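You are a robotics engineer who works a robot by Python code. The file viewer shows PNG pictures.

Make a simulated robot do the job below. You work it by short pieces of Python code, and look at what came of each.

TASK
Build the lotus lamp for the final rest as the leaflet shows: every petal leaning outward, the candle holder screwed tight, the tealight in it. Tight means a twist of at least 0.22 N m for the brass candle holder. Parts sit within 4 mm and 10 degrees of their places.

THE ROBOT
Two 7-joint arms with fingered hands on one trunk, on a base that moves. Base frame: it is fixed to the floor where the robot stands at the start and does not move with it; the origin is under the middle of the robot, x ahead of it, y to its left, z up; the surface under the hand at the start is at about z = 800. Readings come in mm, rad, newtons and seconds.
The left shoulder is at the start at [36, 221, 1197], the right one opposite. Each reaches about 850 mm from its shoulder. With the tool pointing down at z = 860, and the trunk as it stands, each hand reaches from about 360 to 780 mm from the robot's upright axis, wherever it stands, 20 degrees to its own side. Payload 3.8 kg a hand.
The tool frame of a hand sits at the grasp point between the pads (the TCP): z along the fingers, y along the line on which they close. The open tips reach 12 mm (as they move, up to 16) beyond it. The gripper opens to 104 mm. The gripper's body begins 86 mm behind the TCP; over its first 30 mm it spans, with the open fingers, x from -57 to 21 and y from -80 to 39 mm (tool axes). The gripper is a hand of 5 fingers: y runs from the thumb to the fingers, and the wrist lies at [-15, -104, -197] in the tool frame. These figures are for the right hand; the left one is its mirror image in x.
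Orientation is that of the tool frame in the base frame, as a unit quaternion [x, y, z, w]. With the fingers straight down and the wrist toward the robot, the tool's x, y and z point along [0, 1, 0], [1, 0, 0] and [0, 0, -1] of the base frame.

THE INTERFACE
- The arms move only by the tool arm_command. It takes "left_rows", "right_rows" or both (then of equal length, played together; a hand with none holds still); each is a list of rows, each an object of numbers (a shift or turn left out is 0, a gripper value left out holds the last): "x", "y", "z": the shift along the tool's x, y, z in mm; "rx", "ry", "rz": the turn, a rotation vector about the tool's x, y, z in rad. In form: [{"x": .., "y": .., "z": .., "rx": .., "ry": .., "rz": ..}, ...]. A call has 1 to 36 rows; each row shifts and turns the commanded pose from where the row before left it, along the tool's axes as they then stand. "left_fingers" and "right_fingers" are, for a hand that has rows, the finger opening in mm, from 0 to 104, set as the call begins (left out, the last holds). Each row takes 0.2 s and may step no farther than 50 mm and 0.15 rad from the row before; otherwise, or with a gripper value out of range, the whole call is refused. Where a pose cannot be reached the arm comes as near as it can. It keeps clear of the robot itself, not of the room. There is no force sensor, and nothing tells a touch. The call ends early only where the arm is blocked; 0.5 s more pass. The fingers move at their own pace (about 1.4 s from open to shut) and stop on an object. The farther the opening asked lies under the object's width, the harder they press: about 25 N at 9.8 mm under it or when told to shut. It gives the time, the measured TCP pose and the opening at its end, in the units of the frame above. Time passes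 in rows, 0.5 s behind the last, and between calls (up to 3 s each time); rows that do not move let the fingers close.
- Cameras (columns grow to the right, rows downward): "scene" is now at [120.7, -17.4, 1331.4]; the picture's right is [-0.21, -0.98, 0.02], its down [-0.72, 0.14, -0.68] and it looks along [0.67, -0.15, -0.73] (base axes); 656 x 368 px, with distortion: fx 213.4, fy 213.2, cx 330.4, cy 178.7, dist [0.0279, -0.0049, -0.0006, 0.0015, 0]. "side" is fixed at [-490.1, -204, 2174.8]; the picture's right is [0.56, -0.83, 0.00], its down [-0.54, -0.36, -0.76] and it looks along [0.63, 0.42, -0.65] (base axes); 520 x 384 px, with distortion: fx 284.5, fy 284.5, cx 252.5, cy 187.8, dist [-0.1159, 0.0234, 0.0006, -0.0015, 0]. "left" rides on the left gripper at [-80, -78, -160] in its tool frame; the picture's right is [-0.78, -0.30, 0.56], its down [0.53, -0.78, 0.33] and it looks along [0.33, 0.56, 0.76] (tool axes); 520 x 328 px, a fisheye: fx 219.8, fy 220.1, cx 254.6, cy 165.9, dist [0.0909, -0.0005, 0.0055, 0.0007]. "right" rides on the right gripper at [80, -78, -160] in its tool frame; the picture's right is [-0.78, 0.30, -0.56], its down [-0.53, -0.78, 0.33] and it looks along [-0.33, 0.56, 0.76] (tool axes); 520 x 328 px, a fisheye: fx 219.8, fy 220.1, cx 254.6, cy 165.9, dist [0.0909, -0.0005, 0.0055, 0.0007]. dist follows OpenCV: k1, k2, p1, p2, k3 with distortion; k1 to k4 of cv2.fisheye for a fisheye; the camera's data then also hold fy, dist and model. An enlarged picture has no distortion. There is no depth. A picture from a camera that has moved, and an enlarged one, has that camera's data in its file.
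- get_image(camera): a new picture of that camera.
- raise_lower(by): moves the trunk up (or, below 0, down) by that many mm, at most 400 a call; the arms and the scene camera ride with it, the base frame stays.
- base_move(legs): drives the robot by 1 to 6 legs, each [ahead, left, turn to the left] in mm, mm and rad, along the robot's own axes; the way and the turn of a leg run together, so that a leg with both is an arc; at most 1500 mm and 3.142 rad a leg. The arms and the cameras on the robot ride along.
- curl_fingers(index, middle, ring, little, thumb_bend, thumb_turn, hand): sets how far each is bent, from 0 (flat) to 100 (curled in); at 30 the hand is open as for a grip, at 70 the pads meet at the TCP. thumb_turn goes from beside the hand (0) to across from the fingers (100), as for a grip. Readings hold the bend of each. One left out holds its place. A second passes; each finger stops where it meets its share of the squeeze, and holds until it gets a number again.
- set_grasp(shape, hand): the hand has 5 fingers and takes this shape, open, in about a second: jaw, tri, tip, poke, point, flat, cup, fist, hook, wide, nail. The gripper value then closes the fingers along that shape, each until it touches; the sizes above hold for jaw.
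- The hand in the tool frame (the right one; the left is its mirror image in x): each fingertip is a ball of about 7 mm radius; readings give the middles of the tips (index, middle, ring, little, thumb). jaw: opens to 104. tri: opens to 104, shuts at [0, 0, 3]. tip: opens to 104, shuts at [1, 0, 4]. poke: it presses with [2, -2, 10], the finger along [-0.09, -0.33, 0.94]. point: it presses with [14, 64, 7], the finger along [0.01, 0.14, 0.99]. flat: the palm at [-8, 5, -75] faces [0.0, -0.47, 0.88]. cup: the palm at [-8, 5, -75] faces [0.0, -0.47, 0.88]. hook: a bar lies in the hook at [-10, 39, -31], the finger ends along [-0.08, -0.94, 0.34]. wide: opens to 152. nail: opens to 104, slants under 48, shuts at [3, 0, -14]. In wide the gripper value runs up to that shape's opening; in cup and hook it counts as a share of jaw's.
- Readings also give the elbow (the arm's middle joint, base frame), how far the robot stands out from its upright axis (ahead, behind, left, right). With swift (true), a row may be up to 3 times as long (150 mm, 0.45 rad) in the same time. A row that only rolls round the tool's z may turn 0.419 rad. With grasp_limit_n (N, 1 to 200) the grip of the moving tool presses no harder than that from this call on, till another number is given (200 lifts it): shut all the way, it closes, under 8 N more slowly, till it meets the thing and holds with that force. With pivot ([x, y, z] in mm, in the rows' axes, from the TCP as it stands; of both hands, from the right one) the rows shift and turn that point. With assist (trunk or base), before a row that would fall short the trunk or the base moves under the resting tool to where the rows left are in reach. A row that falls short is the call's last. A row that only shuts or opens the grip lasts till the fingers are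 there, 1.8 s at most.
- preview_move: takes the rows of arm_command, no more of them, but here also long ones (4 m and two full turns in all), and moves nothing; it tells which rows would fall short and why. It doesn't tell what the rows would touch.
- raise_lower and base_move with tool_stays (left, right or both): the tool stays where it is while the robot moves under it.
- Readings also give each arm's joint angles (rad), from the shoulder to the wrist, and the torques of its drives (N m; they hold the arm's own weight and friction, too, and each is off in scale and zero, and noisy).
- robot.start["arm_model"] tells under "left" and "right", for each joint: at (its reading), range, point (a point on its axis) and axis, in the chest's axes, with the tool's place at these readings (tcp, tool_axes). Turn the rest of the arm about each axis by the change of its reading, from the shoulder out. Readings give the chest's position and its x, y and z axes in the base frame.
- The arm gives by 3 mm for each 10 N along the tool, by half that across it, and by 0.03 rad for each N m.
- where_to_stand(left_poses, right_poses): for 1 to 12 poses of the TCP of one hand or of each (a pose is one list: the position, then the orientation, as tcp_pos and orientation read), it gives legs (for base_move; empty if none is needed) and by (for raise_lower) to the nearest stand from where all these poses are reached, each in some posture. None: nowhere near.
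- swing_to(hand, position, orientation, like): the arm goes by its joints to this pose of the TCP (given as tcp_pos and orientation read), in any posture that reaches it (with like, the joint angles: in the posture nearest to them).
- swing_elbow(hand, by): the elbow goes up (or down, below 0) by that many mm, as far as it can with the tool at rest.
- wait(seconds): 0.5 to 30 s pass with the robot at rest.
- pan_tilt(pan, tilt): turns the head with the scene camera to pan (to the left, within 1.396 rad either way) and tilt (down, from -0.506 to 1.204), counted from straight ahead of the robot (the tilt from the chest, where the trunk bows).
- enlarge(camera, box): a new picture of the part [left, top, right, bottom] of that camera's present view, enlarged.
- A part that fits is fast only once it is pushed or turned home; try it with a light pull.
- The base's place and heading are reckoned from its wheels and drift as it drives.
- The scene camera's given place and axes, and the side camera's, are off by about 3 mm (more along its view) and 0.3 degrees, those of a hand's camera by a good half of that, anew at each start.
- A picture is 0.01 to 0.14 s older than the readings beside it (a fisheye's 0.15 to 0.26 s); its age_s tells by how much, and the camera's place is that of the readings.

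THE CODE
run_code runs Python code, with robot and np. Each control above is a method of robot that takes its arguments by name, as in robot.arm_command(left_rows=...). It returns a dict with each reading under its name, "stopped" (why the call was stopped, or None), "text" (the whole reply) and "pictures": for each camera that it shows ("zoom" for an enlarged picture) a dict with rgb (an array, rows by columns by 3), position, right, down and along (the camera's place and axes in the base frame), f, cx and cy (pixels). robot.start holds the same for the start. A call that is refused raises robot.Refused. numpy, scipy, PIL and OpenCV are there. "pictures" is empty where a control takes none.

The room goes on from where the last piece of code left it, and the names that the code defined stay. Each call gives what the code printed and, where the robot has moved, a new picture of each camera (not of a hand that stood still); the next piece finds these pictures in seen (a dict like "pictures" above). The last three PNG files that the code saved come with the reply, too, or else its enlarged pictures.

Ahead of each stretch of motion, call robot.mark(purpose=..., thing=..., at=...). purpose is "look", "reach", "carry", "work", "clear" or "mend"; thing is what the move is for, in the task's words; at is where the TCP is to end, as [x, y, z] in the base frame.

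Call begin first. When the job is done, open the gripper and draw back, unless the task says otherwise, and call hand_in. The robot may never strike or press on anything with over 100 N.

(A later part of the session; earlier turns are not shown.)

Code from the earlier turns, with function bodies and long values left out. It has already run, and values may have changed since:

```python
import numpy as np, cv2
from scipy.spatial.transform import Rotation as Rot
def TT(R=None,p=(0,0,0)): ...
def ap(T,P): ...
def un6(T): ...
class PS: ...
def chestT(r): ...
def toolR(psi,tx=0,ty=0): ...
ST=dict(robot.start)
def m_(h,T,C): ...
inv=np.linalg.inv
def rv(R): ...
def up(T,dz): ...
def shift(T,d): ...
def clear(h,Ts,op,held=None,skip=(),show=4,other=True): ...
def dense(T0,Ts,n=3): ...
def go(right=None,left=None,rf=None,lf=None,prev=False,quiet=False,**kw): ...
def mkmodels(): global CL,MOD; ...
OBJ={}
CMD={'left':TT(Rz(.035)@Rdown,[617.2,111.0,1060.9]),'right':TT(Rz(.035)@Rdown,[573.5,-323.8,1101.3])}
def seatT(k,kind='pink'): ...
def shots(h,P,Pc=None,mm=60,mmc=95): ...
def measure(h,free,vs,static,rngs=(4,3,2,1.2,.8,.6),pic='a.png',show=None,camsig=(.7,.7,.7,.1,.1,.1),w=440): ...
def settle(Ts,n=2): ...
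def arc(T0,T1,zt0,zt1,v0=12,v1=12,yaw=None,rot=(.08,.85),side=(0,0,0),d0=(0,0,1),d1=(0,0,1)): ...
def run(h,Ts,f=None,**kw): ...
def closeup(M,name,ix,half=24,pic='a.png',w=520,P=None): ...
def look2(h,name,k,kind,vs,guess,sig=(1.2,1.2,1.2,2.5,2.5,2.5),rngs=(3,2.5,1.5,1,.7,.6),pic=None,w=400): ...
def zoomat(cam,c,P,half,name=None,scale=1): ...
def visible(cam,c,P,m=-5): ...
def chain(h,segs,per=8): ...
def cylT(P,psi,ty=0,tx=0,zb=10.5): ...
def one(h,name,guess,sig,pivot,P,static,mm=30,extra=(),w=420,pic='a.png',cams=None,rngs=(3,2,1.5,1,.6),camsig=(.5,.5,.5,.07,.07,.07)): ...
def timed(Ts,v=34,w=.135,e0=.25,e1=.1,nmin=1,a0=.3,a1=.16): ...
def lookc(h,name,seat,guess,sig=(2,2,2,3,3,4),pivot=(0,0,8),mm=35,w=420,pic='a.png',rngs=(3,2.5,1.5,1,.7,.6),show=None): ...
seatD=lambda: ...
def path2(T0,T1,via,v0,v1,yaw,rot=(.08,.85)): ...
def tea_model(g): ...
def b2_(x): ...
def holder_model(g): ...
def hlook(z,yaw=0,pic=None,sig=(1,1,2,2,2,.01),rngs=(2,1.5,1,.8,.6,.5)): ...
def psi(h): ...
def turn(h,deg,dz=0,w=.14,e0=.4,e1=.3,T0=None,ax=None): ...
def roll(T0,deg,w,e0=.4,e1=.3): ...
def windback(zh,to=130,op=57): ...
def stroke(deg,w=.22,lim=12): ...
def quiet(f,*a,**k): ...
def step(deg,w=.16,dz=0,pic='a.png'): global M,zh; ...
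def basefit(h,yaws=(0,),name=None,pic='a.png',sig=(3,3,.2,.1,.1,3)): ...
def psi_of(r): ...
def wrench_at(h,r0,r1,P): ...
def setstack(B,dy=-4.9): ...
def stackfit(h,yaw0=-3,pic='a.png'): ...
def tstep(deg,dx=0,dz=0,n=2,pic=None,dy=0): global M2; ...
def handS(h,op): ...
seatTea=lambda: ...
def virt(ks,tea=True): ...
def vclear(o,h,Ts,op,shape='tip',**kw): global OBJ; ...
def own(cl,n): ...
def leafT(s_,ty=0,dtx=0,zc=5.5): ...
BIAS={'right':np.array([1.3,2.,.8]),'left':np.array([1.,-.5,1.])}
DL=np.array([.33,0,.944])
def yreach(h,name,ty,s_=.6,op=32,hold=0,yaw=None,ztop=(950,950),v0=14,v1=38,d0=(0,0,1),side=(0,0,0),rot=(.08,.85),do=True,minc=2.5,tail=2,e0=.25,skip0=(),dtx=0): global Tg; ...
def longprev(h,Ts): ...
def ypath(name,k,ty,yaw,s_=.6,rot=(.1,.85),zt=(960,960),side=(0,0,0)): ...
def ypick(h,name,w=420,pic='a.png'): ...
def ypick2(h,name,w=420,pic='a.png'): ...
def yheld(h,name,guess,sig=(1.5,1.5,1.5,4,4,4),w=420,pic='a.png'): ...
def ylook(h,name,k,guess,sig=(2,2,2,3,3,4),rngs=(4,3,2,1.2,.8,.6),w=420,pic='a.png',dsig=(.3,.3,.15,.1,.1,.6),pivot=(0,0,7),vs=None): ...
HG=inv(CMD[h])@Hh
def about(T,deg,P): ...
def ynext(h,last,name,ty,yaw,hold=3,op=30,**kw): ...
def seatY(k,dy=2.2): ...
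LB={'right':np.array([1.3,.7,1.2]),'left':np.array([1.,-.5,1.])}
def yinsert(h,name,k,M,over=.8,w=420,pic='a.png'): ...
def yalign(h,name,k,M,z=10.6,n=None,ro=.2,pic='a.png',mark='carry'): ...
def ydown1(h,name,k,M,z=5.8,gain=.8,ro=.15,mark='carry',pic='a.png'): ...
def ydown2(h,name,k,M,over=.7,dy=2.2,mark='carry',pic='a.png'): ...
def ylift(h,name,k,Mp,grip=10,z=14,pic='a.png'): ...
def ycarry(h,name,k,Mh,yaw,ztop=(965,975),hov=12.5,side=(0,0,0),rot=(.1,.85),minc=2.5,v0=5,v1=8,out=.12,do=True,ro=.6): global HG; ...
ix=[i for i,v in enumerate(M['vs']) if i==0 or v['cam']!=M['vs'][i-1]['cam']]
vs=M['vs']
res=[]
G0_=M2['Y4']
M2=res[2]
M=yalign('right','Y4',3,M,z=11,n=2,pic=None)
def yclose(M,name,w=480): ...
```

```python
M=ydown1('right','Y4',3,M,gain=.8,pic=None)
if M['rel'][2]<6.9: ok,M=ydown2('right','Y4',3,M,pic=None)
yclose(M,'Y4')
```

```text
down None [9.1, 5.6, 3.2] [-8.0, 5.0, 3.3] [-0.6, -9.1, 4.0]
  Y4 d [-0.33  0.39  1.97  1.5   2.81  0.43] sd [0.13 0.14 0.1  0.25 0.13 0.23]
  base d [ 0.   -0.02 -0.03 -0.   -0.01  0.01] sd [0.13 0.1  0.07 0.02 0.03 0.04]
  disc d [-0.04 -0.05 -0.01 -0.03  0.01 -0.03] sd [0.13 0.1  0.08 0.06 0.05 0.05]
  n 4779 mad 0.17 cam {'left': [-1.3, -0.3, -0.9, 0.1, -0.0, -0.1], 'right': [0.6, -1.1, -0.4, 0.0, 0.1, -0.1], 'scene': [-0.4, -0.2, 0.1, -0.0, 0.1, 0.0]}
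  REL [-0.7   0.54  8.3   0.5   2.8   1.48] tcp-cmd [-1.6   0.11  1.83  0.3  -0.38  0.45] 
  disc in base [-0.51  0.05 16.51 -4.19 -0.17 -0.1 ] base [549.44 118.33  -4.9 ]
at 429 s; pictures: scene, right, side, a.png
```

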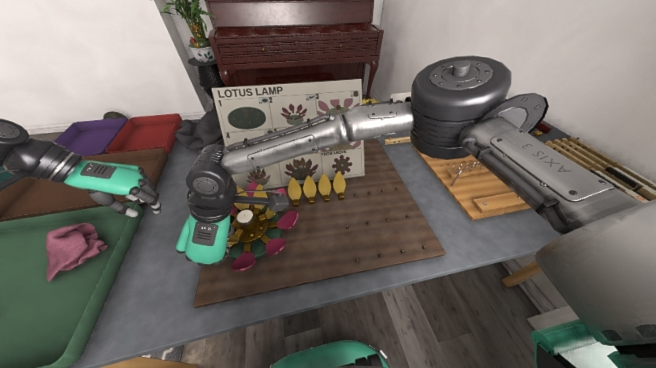

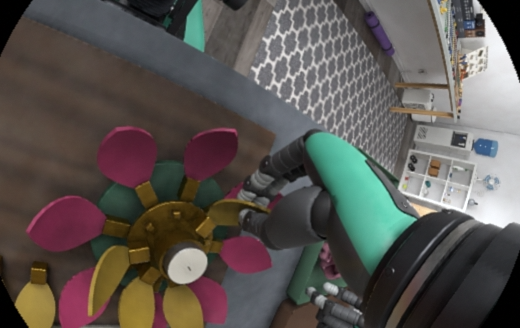

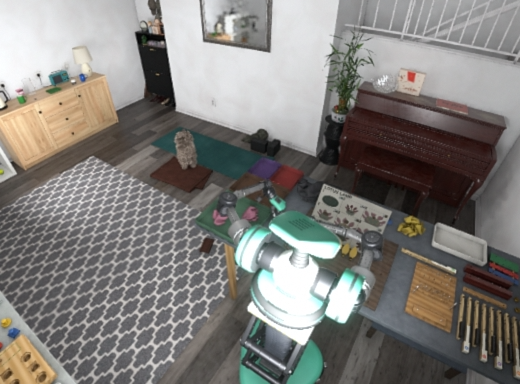

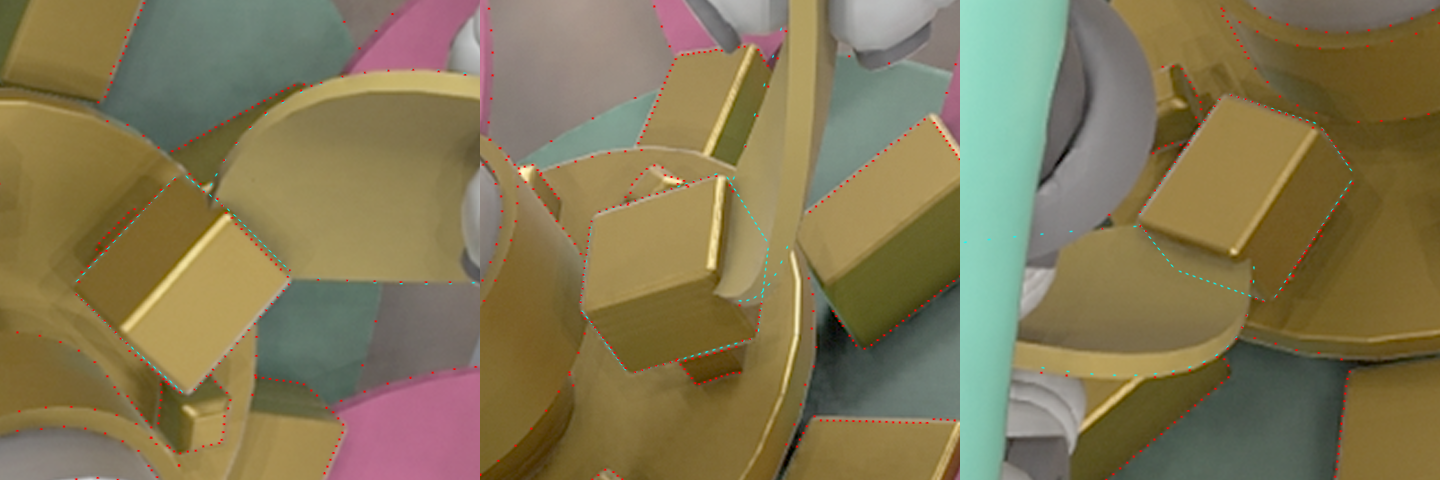

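```python
h='right'; c0=CMD[h].copy(); A=up(c0,3.4)
robot.mark(purpose='mend',thing='yellow petal',at=A[:3,3].round().tolist())
r=run(h,settle([up(c0,2),A],2),quiet=True); ft=r[h+'_fingertips']; print(r['stopped'],ft[0],ft[1],ft[4])
M=ylook(h,'Y4',3,up(M['Y4'],1.5),sig=(2,2,2,3,3,3),rngs=(2.5,1.5,1,.7,.6),pic=None); yclose(M,'Y4')
```

```text
None [9.1, 5.6, 3.2] [-8.7, 4.0, 3.5] [-0.6, -9.1, 4.0]
  Y4 d [-0.56  0.43 -1.22  0.81 -1.99 -0.47] sd [0.13 0.14 0.1  0.25 0.13 0.26]
  base d [-0.05 -0.04 -0.01  0.   -0.01  0.02] sd [0.13 0.1  0.07 0.02 0.03 0.04]
  disc d [-0.01 -0.03 -0.03  0.02  0.    0.03] sd [0.13 0.1  0.08 0.06 0.05 0.05]
  n 4832 mad 0.18 cam {'left': [-1.1, -0.3, -1.1, 0.1, 0.0, -0.1], 'right': [-0.0, -0.9, 0.5, 0.0, -0.0, -0.0], 'scene': [-0.3, -0.3, -0.1, -0.0, 0.1, 0.0]}
  REL [-1.07  1.05  8.64 -0.05  0.84  2.29] tcp-cmd [-0.2  -0.57  0.43  0.23 -0.37  0.37] 
  disc in base [-0.46  0.05 16.48 -4.18 -0.15 -0.09] base [549.38 118.3   -4.88]
at 430 s; pictures: scene, side, a.png
```

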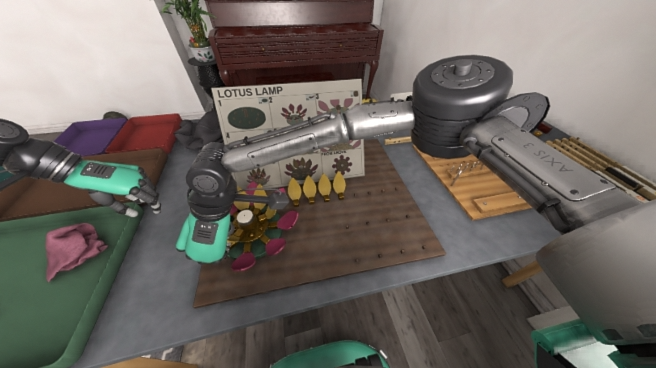

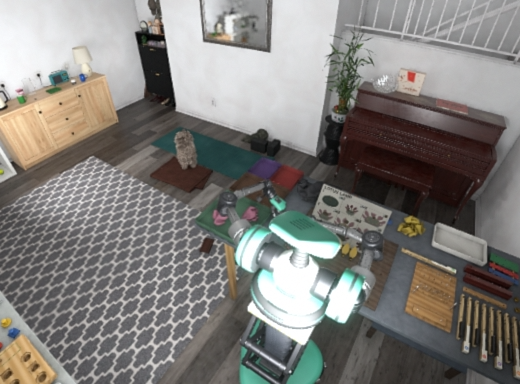

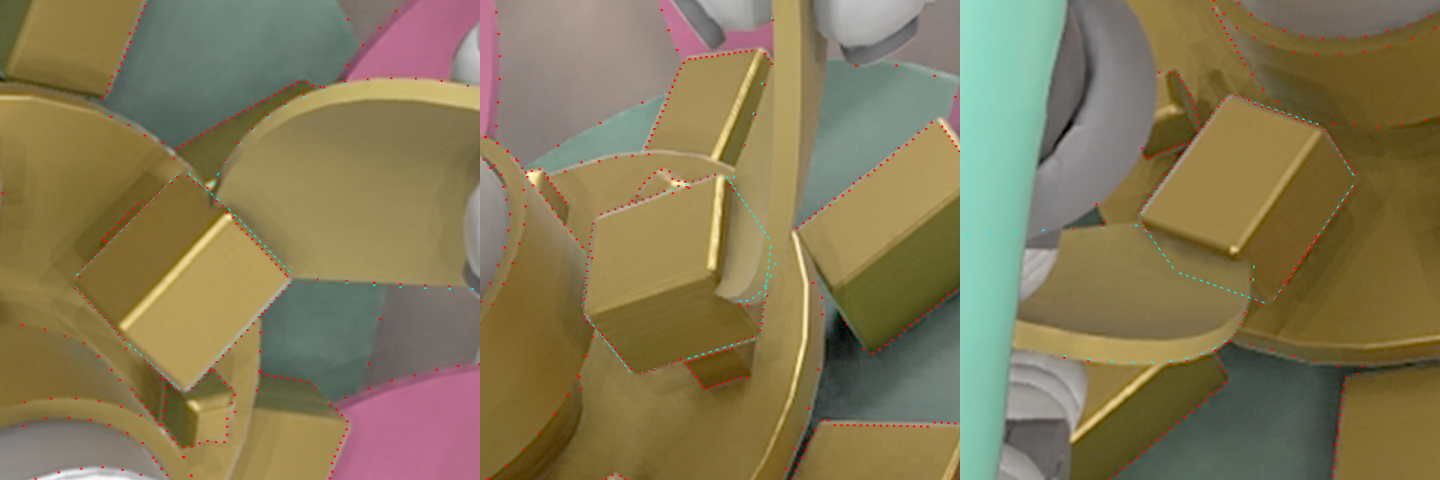

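```python
M=yalign('right','Y4',3,M,z=8.7,n=2,pic=None,mark='mend'); yclose(M,'Y4')
```

```text
align None [9.1, 5.6, 3.2] [-8.7, 4.0, 3.5] [-0.6, -9.1, 4.0]
  Y4 d [ 0.9   0.44  0.05  0.07 -0.17 -0.29] sd [0.13 0.14 0.1  0.24 0.13 0.24]
  base d [ 0.03  0.05 -0.02 -0.    0.    0.01] sd [0.13 0.1  0.07 0.02 0.03 0.04]
  disc d [ 0.02  0.09 -0.02 -0.   -0.01  0.06] sd [0.13 0.11 0.08 0.06 0.05 0.05]
  n 4781 mad 0.18 cam {'left': [-1.1, -0.4, -0.6, 0.1, -0.0, -0.1], 'right': [-0.7, -1.5, -1.0, -0.0, -0.0, -0.0], 'scene': [-0.3, -0.1, 0.0, 0.0, 0.1, 0.0]}
  REL [ 1.08  0.51  8.78 -0.35 -0.18  0.08] tcp-cmd [-0.86 -0.4   0.18 -0.03  0.23  0.29] 
  disc in base [-0.47  0.08 16.48 -4.13 -0.17 -0.09] base [549.42 118.35  -4.87]
at 431 s; pictures: scene, side, a.png
```

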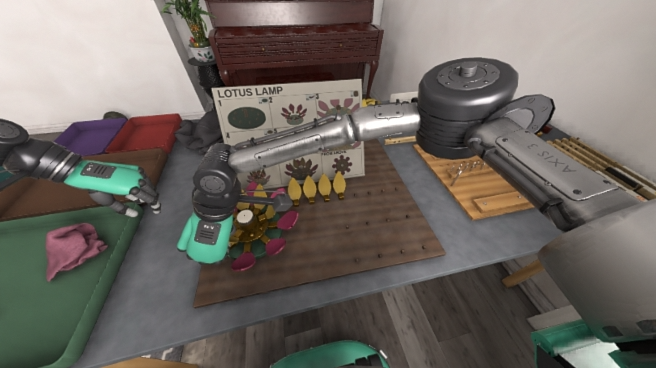

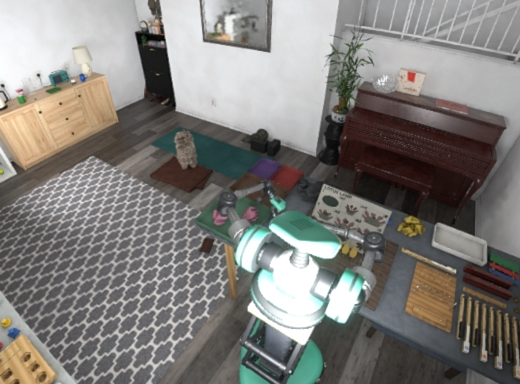

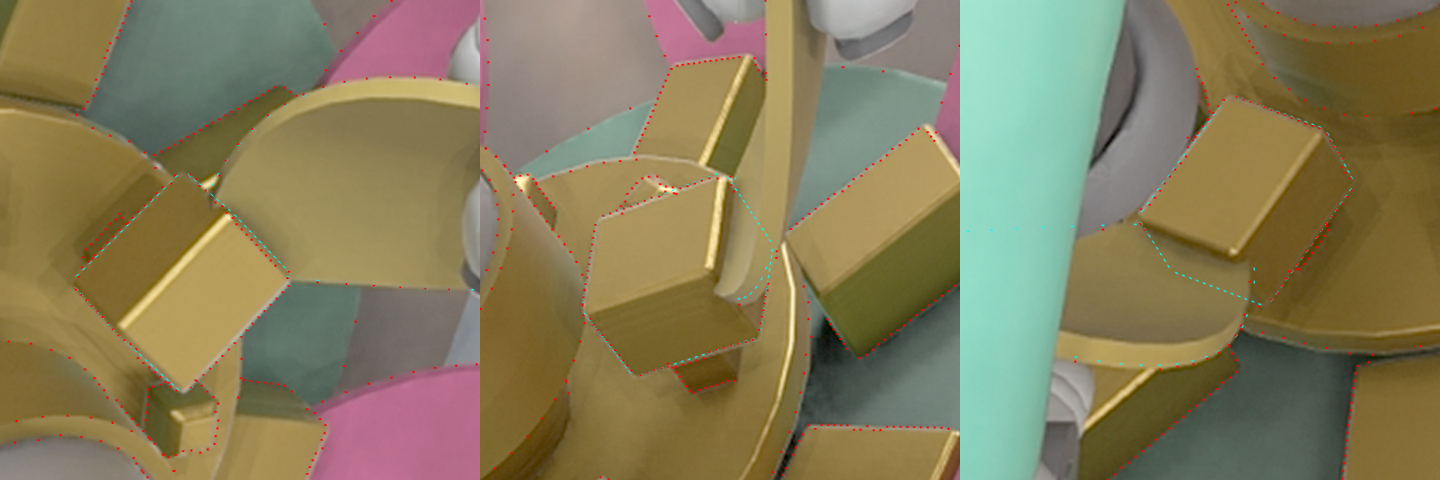

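```python
S=seatT(3,'yellow'); A=shift(CMD[h],S[:3,:3]@[-.45,-.55,0]); Ts=settle([A,up(A,-.7),up(A,-1.6),up(A,-2.6)],2)
robot.mark(purpose='mend',thing='yellow petal',at=up(A,-8.8)[:3,3].round().tolist())
r=run(h,Ts,quiet=True); ft=r[h+'_fingertips']; print(r['stopped'],ft[0],ft[1],ft[4])
M=ylook(h,'Y4',3,up(S,7),sig=(2,2,2,3,3,3),rngs=(2.5,1.5,1,.7,.6),pic=None)
if M['rel'][2]<7.0: ok,M=ydown2('right','Y4',3,M,pic=None)
yclose(M,'Y4')
```

```text
None [9.1, 5.6, 3.2] [-8.7, 4.0, 3.5] [-0.6, -9.1, 4.0]
  Y4 d [ 0.01 -0.23 -0.91  0.59  0.01 -0.76] sd [0.13 0.14 0.1  0.24 0.13 0.23]
  base d [ 0.01  0.   -0.03  0.   -0.01 -0.02] sd [0.13 0.1  0.07 0.02 0.03 0.04]
  disc d [-0.04 -0.    0.02 -0.01  0.01 -0.06] sd [0.13 0.11 0.08 0.06 0.05 0.05]
  n 4735 mad 0.16 cam {'left': [-1.2, -0.3, -0.9, 0.1, -0.0, -0.1], 'right': [-0.1, -1.2, -0.8, 0.0, -0.1, -0.1], 'scene': [-0.4, -0.1, -0.1, -0.0, 0.1, 0.0]}
  REL [-0.03 -0.13  6.07 -0.7   0.02  0.58] tcp-cmd [-0.09 -0.11  0.   -0.04  0.21  0.31] 
  disc in base [-0.52  0.08 16.52 -4.17 -0.15 -0.1 ] base [549.42 118.35  -4.89]
 home None [9.1, 5.6, 3.2] [-8.7, 4.0, 3.5] [-0.6, -9.1, 4.0]
  Y4 d [-0.07 -0.07  0.01 -0.25  1.18 -0.88] sd [0.13 0.14 0.1  0.26 0.13 0.23]
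  base d [-0.06 -0.07  0.02 -0.01 -0.01  0.03] sd [0.13 0.11 0.07 0.02 0.03 0.04]
  disc d [ 0.01 -0.   -0.03  0.04 -0.01  0.01] sd [0.13 0.11 0.08 0.05 0.06 0.05]
  n 4371 mad 0.17 cam {'left': [-1.2, -0.4, -1.1, 0.0, -0.0, -0.1], 'right': [0.1, -0.4, 1.2, 0.0, 0.0, -0.1], 'scene': [-0.2, -0.2, -0.1, 0.0, 0.1, 0.0]}
  REL [-0.2  -0.06  0.33  1.3   1.18 -0.22] tcp-cmd [-0.79 -0.19  0.33  0.05  0.24  0.18] 
  disc in base [-0.45  0.14 16.48 -4.19 -0.15 -0.05] base [549.36 118.29  -4.86]
 SEATED
at 433 s; pictures: scene, right, side, a.png
```

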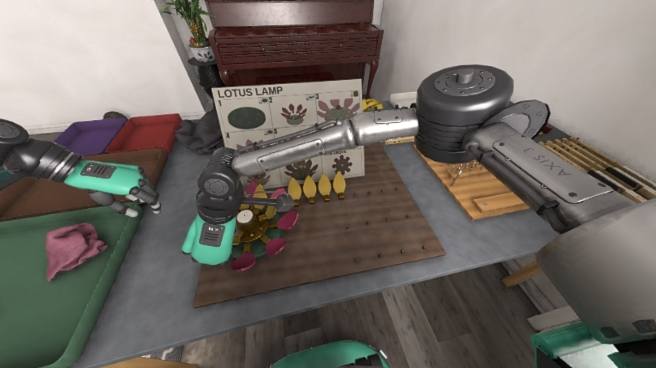

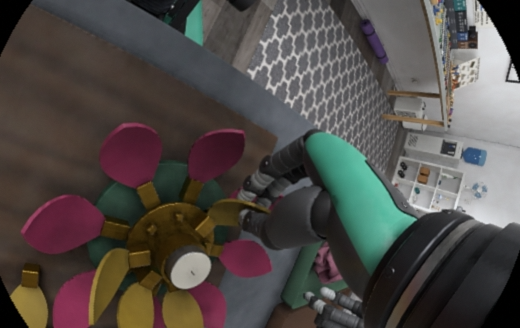

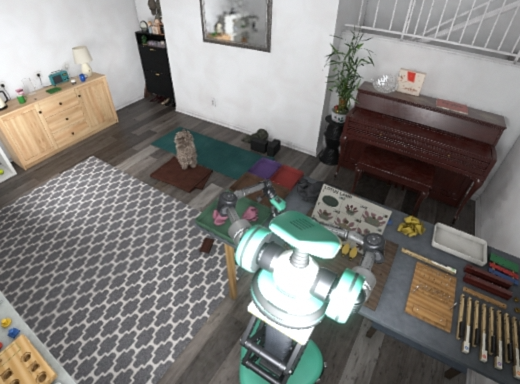

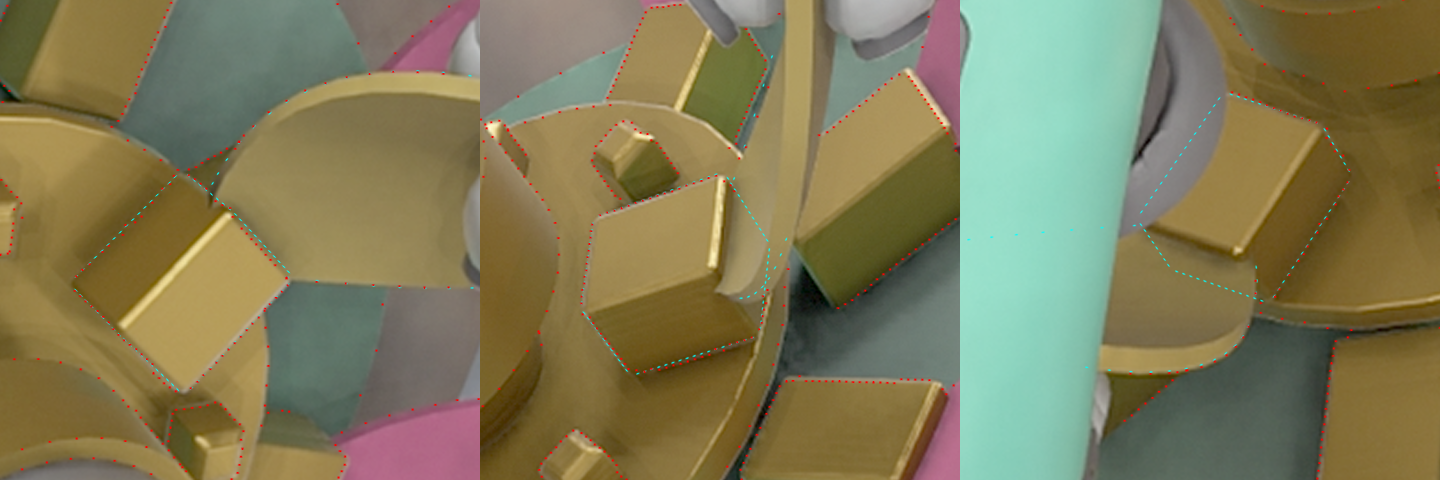

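```python
C=chestT(ST); c0=CMD['right']; d0=OBJ['Y4']['T'][:3,:3]@DL
Tpark=TT(toolR(80),[455,-205,925]); print(m_('right',Tpark,C))
yawR=80-un6(OBJ['Y4']['T'])[3]-5
prR=[c0]*2+timed(arc(c0,Tpark,985,960,34,0,yawR,(.15,.95),d0=d0,side=(-15,0,0)),e0=.25,e1=.2)
print(len(prR),clear('right',dense(c0,prR),30,show=5)); run('right',prR,prev=True)
BIAS['left']=np.array([1.,-.5,.5])
cl0=CMD['left']; TgL=shift(OBJ['Y0']['T']@leafT(.66,8,-1),-BIAS['left'])
prL=timed(arc(cl0,TgL,985,985,5,34,90,(.05,.8),d1=OBJ['Y0']['T'][:3,:3]@DL,side=(10,0,0)),e0=.25,e1=.15)
print(len(prL),clear('left',dense(cl0,prL),30,show=6,other=False))
for ty in (0,8,15): print(ty,m_('left',OBJ['Y0']['T']@leafT(.66,ty,-1),C),[m_('left',seatY(2,d)@leafT(.66,ty,-1),C) for d in(-4,2,8)])
nd=max(0,len(prR)-len(prL)+4); print(nd)
go(right=prR,left=settle([cl0]*nd+prL,2),prev=True)
```

```text
0.32
21 [(9.8, 'Y4', 'ring', 'row0'), (17.1, 'P4', 'indexnail', 'row2'), (23.8, 'P5', 'middle', 'row2'), (23.9, 'tea', 'thumbnail', 'row0'), (26.2, 'holder', 'thumbnail', 'row0')]
preview 21 rows: every row is in reach
21 [(4.2, 'Y0', 'middle', 'row62'), (15.4, 'leaflet', 'index', 'row62'), (17.8, 'P2', 'thumb', 'row62'), (29.5, 'table', 'indexnail', 'row62'), (29.6, 'Y1', 'index', 'row62'), (44.5, 'Y5', 'thumbnail', 'row34')]
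0 0.61 [0.23, 0.14, 0.07]
8 0.52 [0.36, 0.27, 0.19]
15 0.44 [0.44, 0.41, 0.31]
4
preview 27 rows: every row is in reach
at 433 s; pictures: scene, side
```

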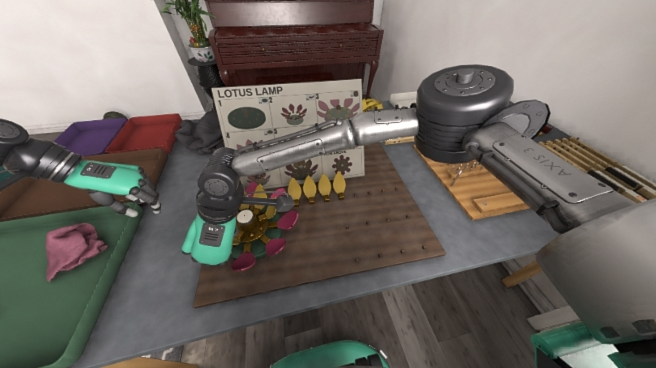

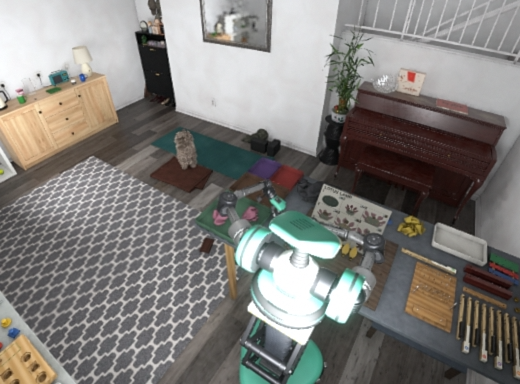

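```python
TgL=shift(OBJ['Y0']['T']@leafT(.66,12,-1),-BIAS['left'])
prL=timed(arc(cl0,TgL,985,985,5,34,90,(.05,.8),d1=OBJ['Y0']['T'][:3,:3]@DL,side=(10,0,0)),e0=.25,e1=.15)
print(len(prL),clear('left',dense(cl0,prL),32,show=4,other=False))
L_=settle([cl0]*8+prL,2); R_=prR+[prR[-1]]*(len(L_)-len(prR))
SL,_=handS('left',32); SR,_=handS('right',30); dmin=[]
for i in range(len(L_)):
    a=ap(L_[i],SL[:,:3]); b=ap(R_[i],SR[:,:3]); dmin.append((np.linalg.norm(a[:,None]-b[None],axis=2)-SL[:,3][:,None]-SR[:,3][None]).min())
print('hand-hand',np.round(dmin))
if go(right=R_,left=L_,prev=True) and min(dmin)>40:
    robot.mark(purpose='reach',thing='yellow petal',at=TgL[:3,3].round().tolist())
    go(right=R_,left=L_,rf=30)
    Mp=ypick('left','Y0'); print(ST['left_fingertips'])
```

```text
21 [(3.6, 'Y0', 'middle', 'row62'), (15.0, 'leaflet', 'index', 'row62'), (17.9, 'P2', 'thumb', 'row62'), (29.2, 'table', 'indexnail', 'row62')]
hand-hand [150. 150. 150. 152. 156. 182. 206. 226. 243. 258. 258. 254. 253. 255. 253. 247. 247. 244. 234. 218. 201. 186. 176. 158. 135. 120. 112. 107. 105. 105. 105.]
preview 31 rows: every row is in reach
t 441.0 stopped None
 left [655.7, -5.2, 861.6] op 31.2 q [ 1.69  0.02 -2.03  1.02  1.51 -1.19  0.96] elbow [ 427.  202. 1194.]
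 right [457.3, -204.7, 926.3] op 29.6 q [ 1.79  1.44 -1.95  2.18  1.94 -0.88 -0.88] elbow [ 200. -510. 1198.] ["left joints allow a turn about the tool's z of: [1.222, -0.698]", "right joints allow a turn about the tool's z of: [0.873, -2.793]"]
  right off by [2.3 0.3 1.3] [ 0.11 -0.01  0.36]
  left off by [-1.22  1.52 -1.49] [-0.01  0.05 -0.16]
  Y0 d [-0.03 -0.03 -0.07 -0.17  0.07 -0.27] sd [0.09 0.07 0.08 0.2  0.16 0.19]
  n 948 mad 0.13 cam {'left': [-0.3, -0.4, 1.0, 0.1, 0.1, -0.1], 'right': [0.4, 0.2, 1.3, -0.1, -0.0, -0.0], 'scene': [-0.1, -0.3, -0.2, 0.0, 0.0, -0.0]}
  tcp-cmd [ 0.29 -0.56 -1.39 -0.41 -0.04 -0.11] leaf mid in tool at z=5.5 (x,y,s) [ 0.03 -0.03  0.63]
[[0.0, 23.0, 4.9], [9.3, -4.2, -46.5], [24.1, -6.5, -55.5], [35.8, -8.0, -62.0], [0.3, -24.0, 3.1]]
at 441 s; pictures: scene, right, left, side, a.png
```

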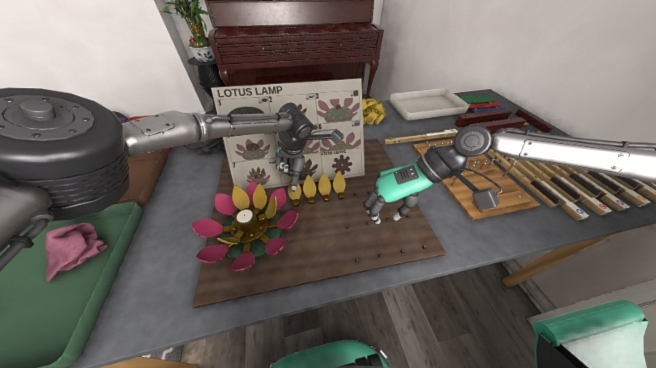

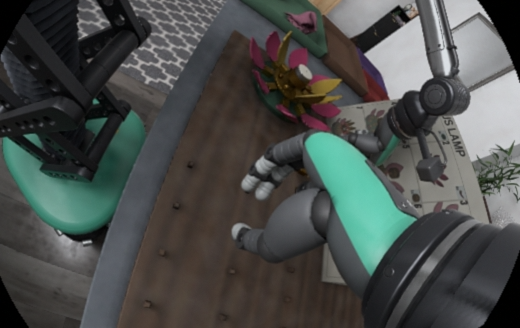

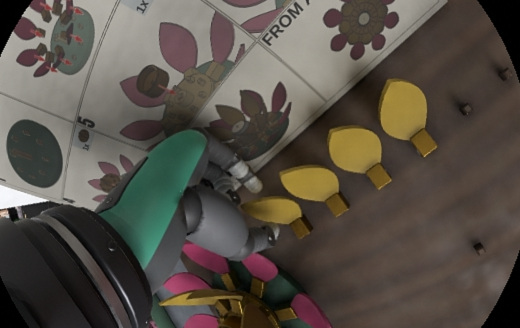

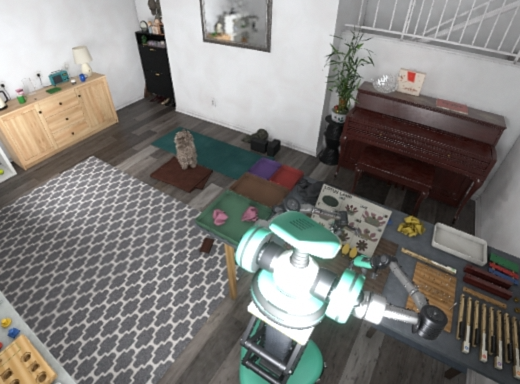

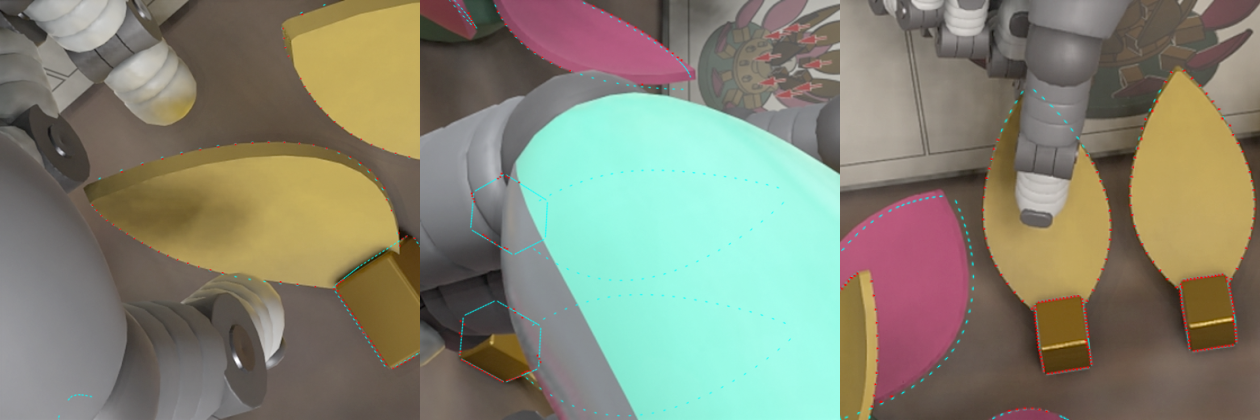

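```python
src=open('meas.py').read(); i=src.index('def measure'); exec(src[i:].replace('<220:','<2200:'))
_shots0=shots
def shots(h,P,Pc=None,mm=60,mmc=95):
    vs=_shots0(h,P,Pc,mm,mmc)
    return [v for v in vs if not(v['cam']=='right' and h=='left' and Pc is None)]
Mp=ypick('left','Y0',pic=None)
Mh=ylift('left','Y0',2,Mp)
ycarry('left','Y0',2,Mh,103,ztop=(1000,1025),side=(0,10,0),rot=(.15,.85),ro=1.0,hov=13,do=False)
```

```text
Y0 d [-0.03 -0.03 -0.08 -0.17  0.07 -0.28] sd [0.09 0.08 0.08 0.21 0.16 0.19]
  n 858 mad 0.12 cam {'left': [-0.3, -0.4, 1.0, 0.1, 0.1, -0.1], 'scene': [-0.1, -0.3, -0.2, 0.0, 0.0, -0.0]}
  tcp-cmd [ 0.29 -0.56 -1.39 -0.41 -0.03 -0.11] leaf mid in tool at z=5.5 (x,y,s) [ 0.03 -0.04  0.63]
 pinch None 0.3 [-6.8, 3.0, 3.7] [-1.7, -11.3, 2.6]
 lift None [-7.0, -0.2, 3.1] [9.0, -2.5, -58.1] [0.2, -11.3, 2.7]
  Y0 d [ -3.85  -1.59  -1.13  -4.99   1.71 -10.8 ] sd [0.25 0.19 0.32 0.67 0.43 0.58]
  n 750 mad 0.14 cam {'left': [-0.5, -0.2, 1.9, 0.1, 0.2, 0.0], 'scene': [0.0, -0.3, -0.3, 0.0, 0.0, -0.0]}
  in-hand [ -4.9  -1.3  -0.8  -5.    1.8 -10.8] rise 13.8 tcp-cmd [ 1.28 -0.88 -1.67 -0.44 -0.09 -0.07]
23 [(4.1, 'disc', 'held', 'row68'), (5.8, 'holder', 'held', 'row68'), (8.3, 'P2', 'held', 'row6'), (8.6, 'Y4', 'held', 'row68'), (8.8, 'tea', 'held', 'row68'), (8.9, 'Y6', 'held', 'row19')]
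preview 25 rows: every row is in reach
NOT RUN
at 445 s; pictures: scene, left, side, a.png
```

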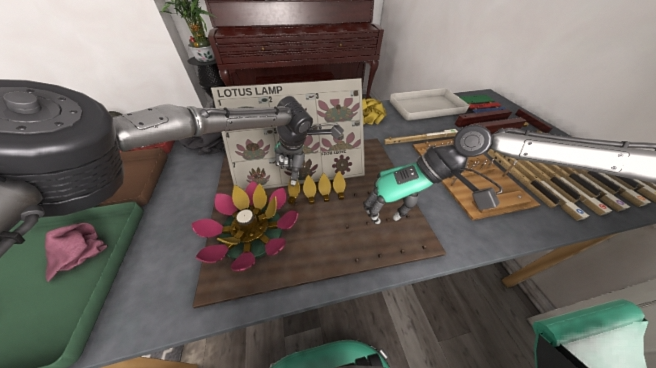

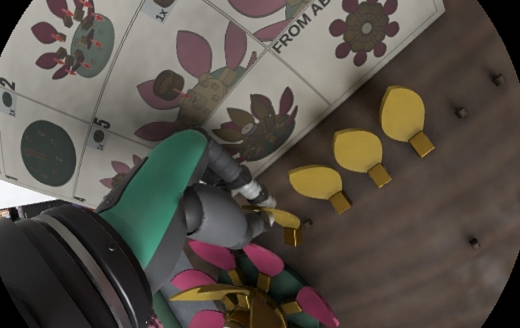

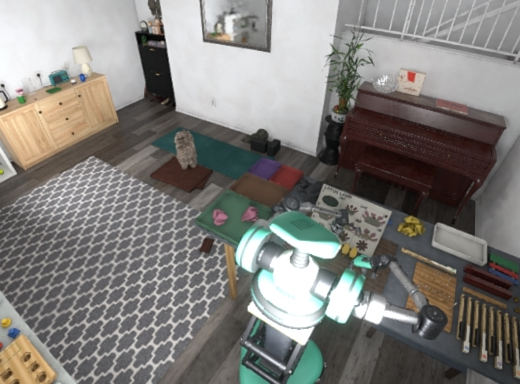

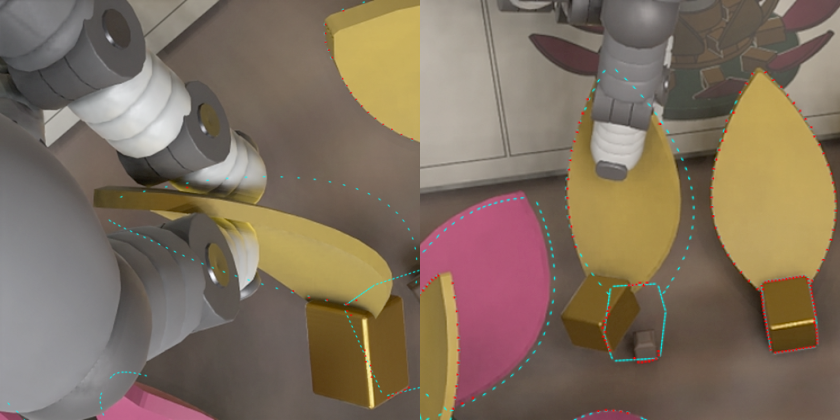

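```python
h='left'; G=up(Mp['Y0'],14); P=ap(G,[20,0,25]); vs=shots(h,P); 
tz=Mh['tcp'][:3,2]; pc=ap(Mh['tcp'],[-3.4,-5.7,5.5]); p0=ap(Mh['tcp'],[0,0,5.5]); st=['Y1','Y2','P2','P3','Y6','Y7']; res=[]
for a in (22,30,38):
    T=TT(None,pc)@TT(Rot.from_rotvec(tz*np.radians(a)).as_matrix())@TT(None,-p0)@G
    Mi=quiet(measure,h,{'Y0':(T,(2,2,2,5,5,6),(35,0,44),[])},vs,st,pic='a%d.png'%a,camsig=(1,1,1,.12,.12,.12),rngs=(5,4,3,2,1.2,.8,.6),w=480)
    print(a,un6(Mi['Y0']).round(1),Mi['F']['n'],round(Mi['F']['mad'],3)); res.append(Mi)
```

```text
22 [611.7  -7.2 826.5 -19.9  -2.1 -16.8] 685 0.132
30 [616.4   4.7 826.9 -33.3   0.4 -11. ] 872 0.132
38 [616.4   4.7 826.9 -33.4   0.5 -11.1] 873 0.133
at 445 s; pictures: a22.png, a30.png, a38.png
```

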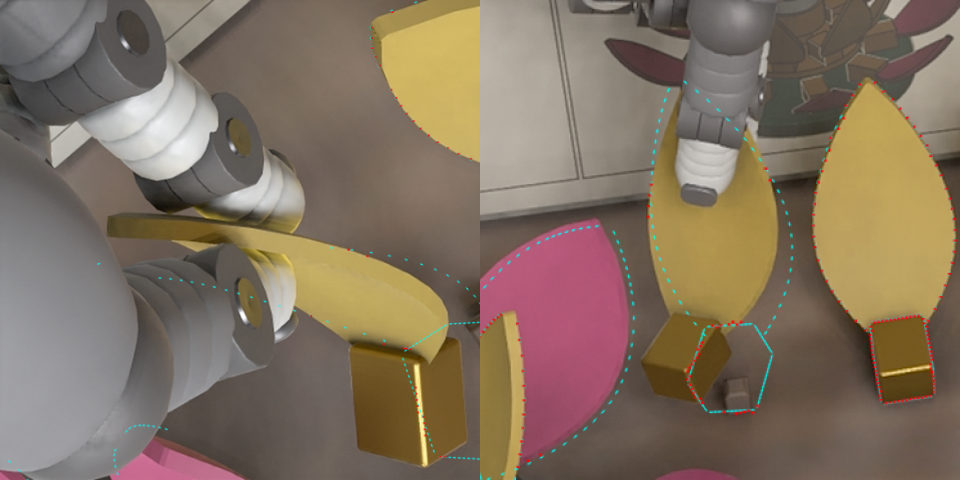

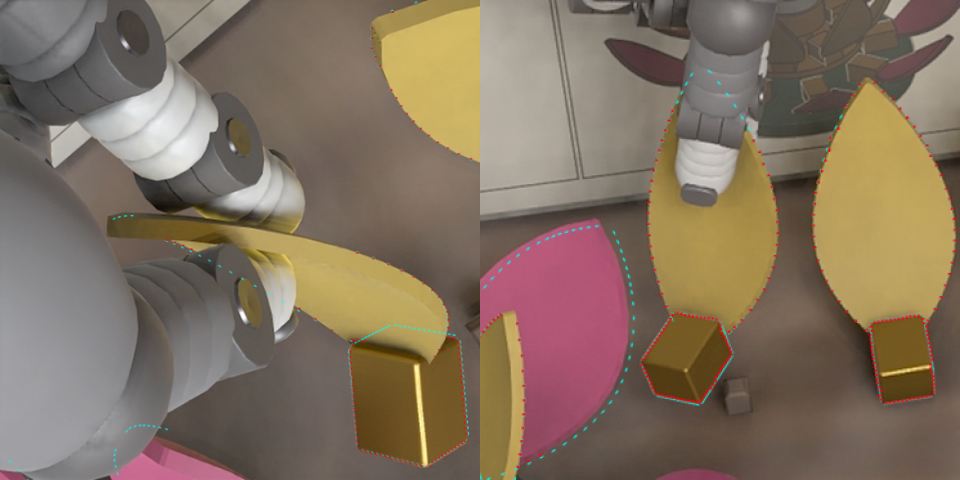

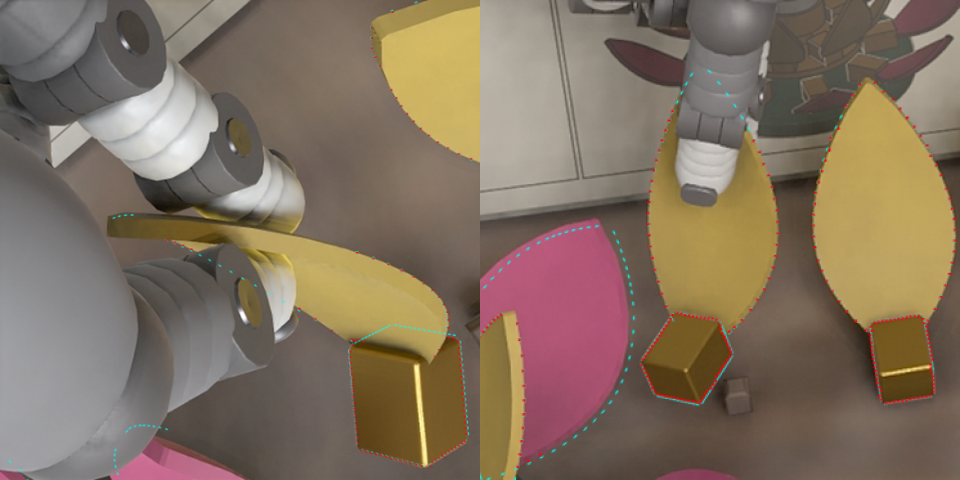

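```python
Mh=res[1]; HG=inv(Mh['tcp'])@Mh['Y0']; C=chestT(ST)
for k in (1,2,4,5):
    T=seatT(k,'yellow')@inv(HG); print(k,m_('left',T,C),T[:3,3].round(),clear('left',[T],4,held=('Y0',HG),show=8,skip=('disc',))[:5])
for k,yaw in ((5,-89),(4,-134)):
    ycarry('left','Y0',k,Mh,yaw,ztop=(985,1000),side=(-20,-45,0),rot=(.15,.85),ro=1.0,hov=13,do=False)
```

```text
1 0.36 [587. 187. 897.] [(4.9, 'holder', 'held', 'row0'), (7.2, 'P0', 'held', 'row0'), (7.4, 'Y5', 'held', 'row0'), (9.7, 'P1', 'held', 'row0'), (11.9, 'tea', 'held', 'row0')]
2 0.12 [528. 194. 897.] [(4.8, 'holder', 'held', 'row0'), (7.1, 'P1', 'held', 'row0'), (7.6, 'Y4', 'held', 'row0'), (9.6, 'P5', 'held', 'row0'), (11.3, 'tea', 'held', 'row0')]
4 0.35 [474.  97. 897.] [(4.6, 'holder', 'held', 'row0'), (7.0, 'P4', 'held', 'row0'), (7.3, 'Y4', 'held', 'row0'), (10.0, 'P6', 'held', 'row0'), (11.2, 'tea', 'held', 'row0')]
5 0.37 [511.  51. 897.] [(4.6, 'holder', 'held', 'row0'), (7.1, 'P6', 'held', 'row0'), (7.5, 'Y6', 'held', 'row0'), (10.3, 'P7', 'held', 'row0'), (11.6, 'tea', 'held', 'row0')]
18 [(1.4, 'P2', 'held', 'row4'), (4.1, 'disc', 'held', 'row53'), (5.6, 'holder', 'held', 'row53'), (8.2, 'Y6', 'held', 'row24'), (9.1, 'tea', 'held', 'row53'), (20.1, 'P6', 'held', 'row53')]
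preview 20 rows: every row is in reach
NOT RUN
25 [(0.2, 'Y6', 'held', 'row24'), (1.8, 'P2', 'held', 'row4'), (4.1, 'disc', 'held', 'row74'), (5.6, 'holder', 'held', 'row74'), (8.6, 'Y4', 'held', 'row74'), (8.7, 'tea', 'held', 'row74')]
preview 27 rows: every row is in reach
NOT RUN
at 445 s; pictures: scene, side
```

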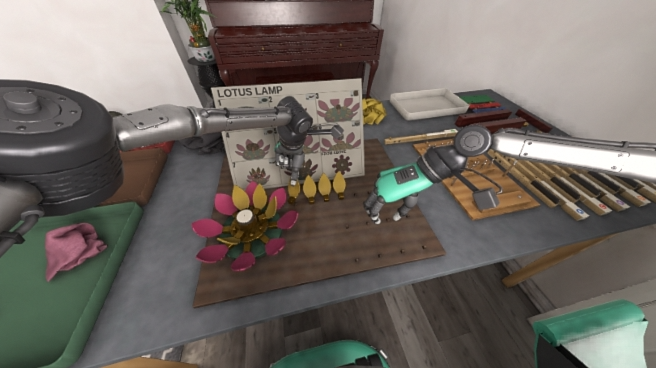

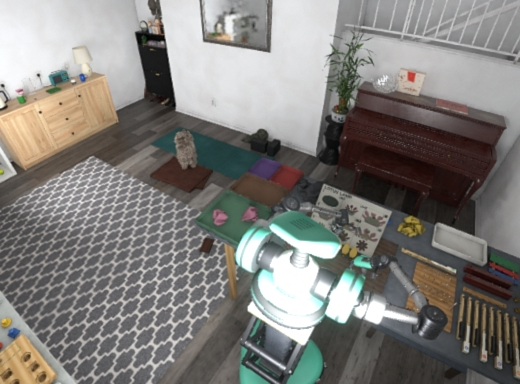

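```python
def ycarry(h,name,k,Mh,yaw,ztop=(965,975),hov=12.5,side=(0,0,0),rot=(.1,.85),minc=2.5,v0=5,v1=8,out=.12,do=True,ro=.6,d0=(0,0,1),show=6):
    global HG
    c0=CMD[h]; HG=inv(Mh['tcp'])@Mh[name]; S=seatT(k,'yellow'); H=up(S@TT(None,[ro,0,0]),hov); Th=shift(H@inv(HG),-LB[h])
    d1=S[:3,:3]@np.array([out,0,1]); d1/=np.linalg.norm(d1); d0=np.array(d0,float)/np.linalg.norm(d0)
    pr=timed(arc(c0,Th,*ztop,v0,v1,yaw,rot,side,d0=d0,d1=d1),e0=.25,e1=.15)
    Dn=dense(c0,pr); b0=Mh['tcp'][:3,3]-c0[:3,3]; al=np.linspace(0,1,len(Dn))
    cl=clear(h,[shift(T,b0*(1-a)+LB[h]*a) for T,a in zip(Dn,al)],4,held=(name,HG),show=show); print(len(pr),cl); pr=settle(pr,2)
    if not do: return None
    if not run(h,pr,prev=True) or cl[0][0]<minc: print('NOT RUN'); return None
    robot.mark(purpose='carry',thing='yellow petal',at=up(Th,-hov)[:3,3].round().tolist())
    r=run(h,pr); ft=r[h+'_fingertips']; print(' ',ft[0],ft[1],ft[4])
    M=ylook(h,name,k,H,sig=(2,2,2,3,3,3),rngs=(4,3,2.5,1.5,1,.7,.6),pic=None); yclose(M,name)
    D=inv(HG)@inv(M['tcp'])@M[name]; print('  in-hand',np.r_[ap(D,[35,0,44])-[35,0,44],np.degrees(rv(D[:3,:3]))].round(1)); return M
LB['left']=np.array([.8,-.5,-.3])
for d0 in ((0,-.3,1),(-.2,-.35,1),(-.35,-.5,1),(-.6,-.6,1)):
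    print(d0); ycarry('left','Y0',5,Mh,-89,ztop=(965,1000),side=(-15,-25,0),rot=(.2,.85),ro=1.0,hov=13,d0=d0,v0=10,do=False)
```

```text
(0, -0.3, 1)
19 [(4.1, 'disc', 'held', 'row56'), (5.6, 'Y6', 'held', 'row25'), (5.6, 'holder', 'held', 'row56'), (7.5, 'P2', 'held', 'row5'), (9.1, 'tea', 'held', 'row56'), (18.0, 'table', 'held', 'row0')]
(-0.2, -0.35, 1)
19 [(4.1, 'disc', 'held', 'row56'), (5.6, 'holder', 'held', 'row56'), (7.7, 'P2', 'held', 'row4'), (8.5, 'Y6', 'held', 'row56'), (9.1, 'tea', 'held', 'row56'), (17.9, 'table', 'held', 'row0')]
(-0.35, -0.5, 1)
19 [(4.1, 'disc', 'held', 'row56'), (5.6, 'holder', 'held', 'row56'), (8.5, 'Y6', 'held', 'row56'), (9.1, 'tea', 'held', 'row56'), (9.9, 'P2', 'held', 'row4'), (17.7, 'table', 'held', 'row0')]
(-0.6, -0.6, 1)
19 [(4.1, 'disc', 'held', 'row56'), (5.6, 'holder', 'held', 'row56'), (8.5, 'Y6', 'held', 'row56'), (9.1, 'tea', 'held', 'row56'), (11.0, 'P2', 'held', 'row4'), (17.5, 'table', 'held', 'row0')]
at 445 s; pictures: none, as the robot has not moved
```

```python
M=ycarry('left','Y0',5,Mh,-89,ztop=(965,1000),side=(-15,-25,0),rot=(.2,.85),ro=1.0,hov=13,d0=(-.4,-.5,1),v0=10,show=9)
```

```text
19 [(4.1, 'disc', 'held', 'row56'), (5.6, 'holder', 'held', 'row56'), (8.5, 'Y6', 'held', 'row56'), (9.1, 'tea', 'held', 'row56'), (9.8, 'P2', 'held', 'row4'), (17.7, 'table', 'held', 'row0'), (20.1, 'P6', 'held', 'row56'), (21.4, 'P7', 'held', 'row56'), (21.8, 'base', 'held', 'row56')]
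preview 21 rows: every row is in reach
t 449.0 stopped None
 left [510.2, 50.4, 908.6] op 0.3 q [ 1.94  0.7  -2.09  2.16  1.2  -0.77 -0.05] elbow [ 369.  391. 1248.] ["left joints allow a turn about the tool's z of: [3.142, -1.745]"]
  left off by [ 0.64  0.21 -1.96] [-0.18  0.14 -0.03]
  [-7.0, -0.2, 3.1] [9.0, -2.5, -58.1] [0.2, -11.3, 2.7]
  Y0 d [ 0.4   0.93 -1.48  6.    0.53 -1.35] sd [0.21 0.19 0.16 0.25 0.12 0.25]
  base d [ 0.02  0.2   0.03  0.    0.   -0.01] sd [0.18 0.16 0.08 0.03 0.03 0.05]
  disc d [ 0.13  0.13 -0.07 -0.03  0.06  0.06] sd [0.18 0.17 0.09 0.06 0.05 0.06]
  n 3948 mad 0.16 cam {'left': [-0.5, -0.8, 0.4, 0.1, -0.1, -0.0], 'right': [-0.7, 0.9, -1.5, -0.1, 0.0, 0.0], 'scene': [-0.0, -0.2, -0.3, 0.0, 0.0, -0.0]}
  REL [ 1.53  1.55 11.6  -1.38  0.65  6.04] tcp-cmd [-1.28 -0.16 -1.79 -0.34  0.07  0.02] 
  disc in base [-0.32  0.06 16.38 -4.12 -0.1  -0.09] base [549.4  118.49  -4.87]
  in-hand [-0.2 -1.8 -0.5  5.9  0.9 -1.4]
at 449 s; pictures: scene, left, side, a.png
```

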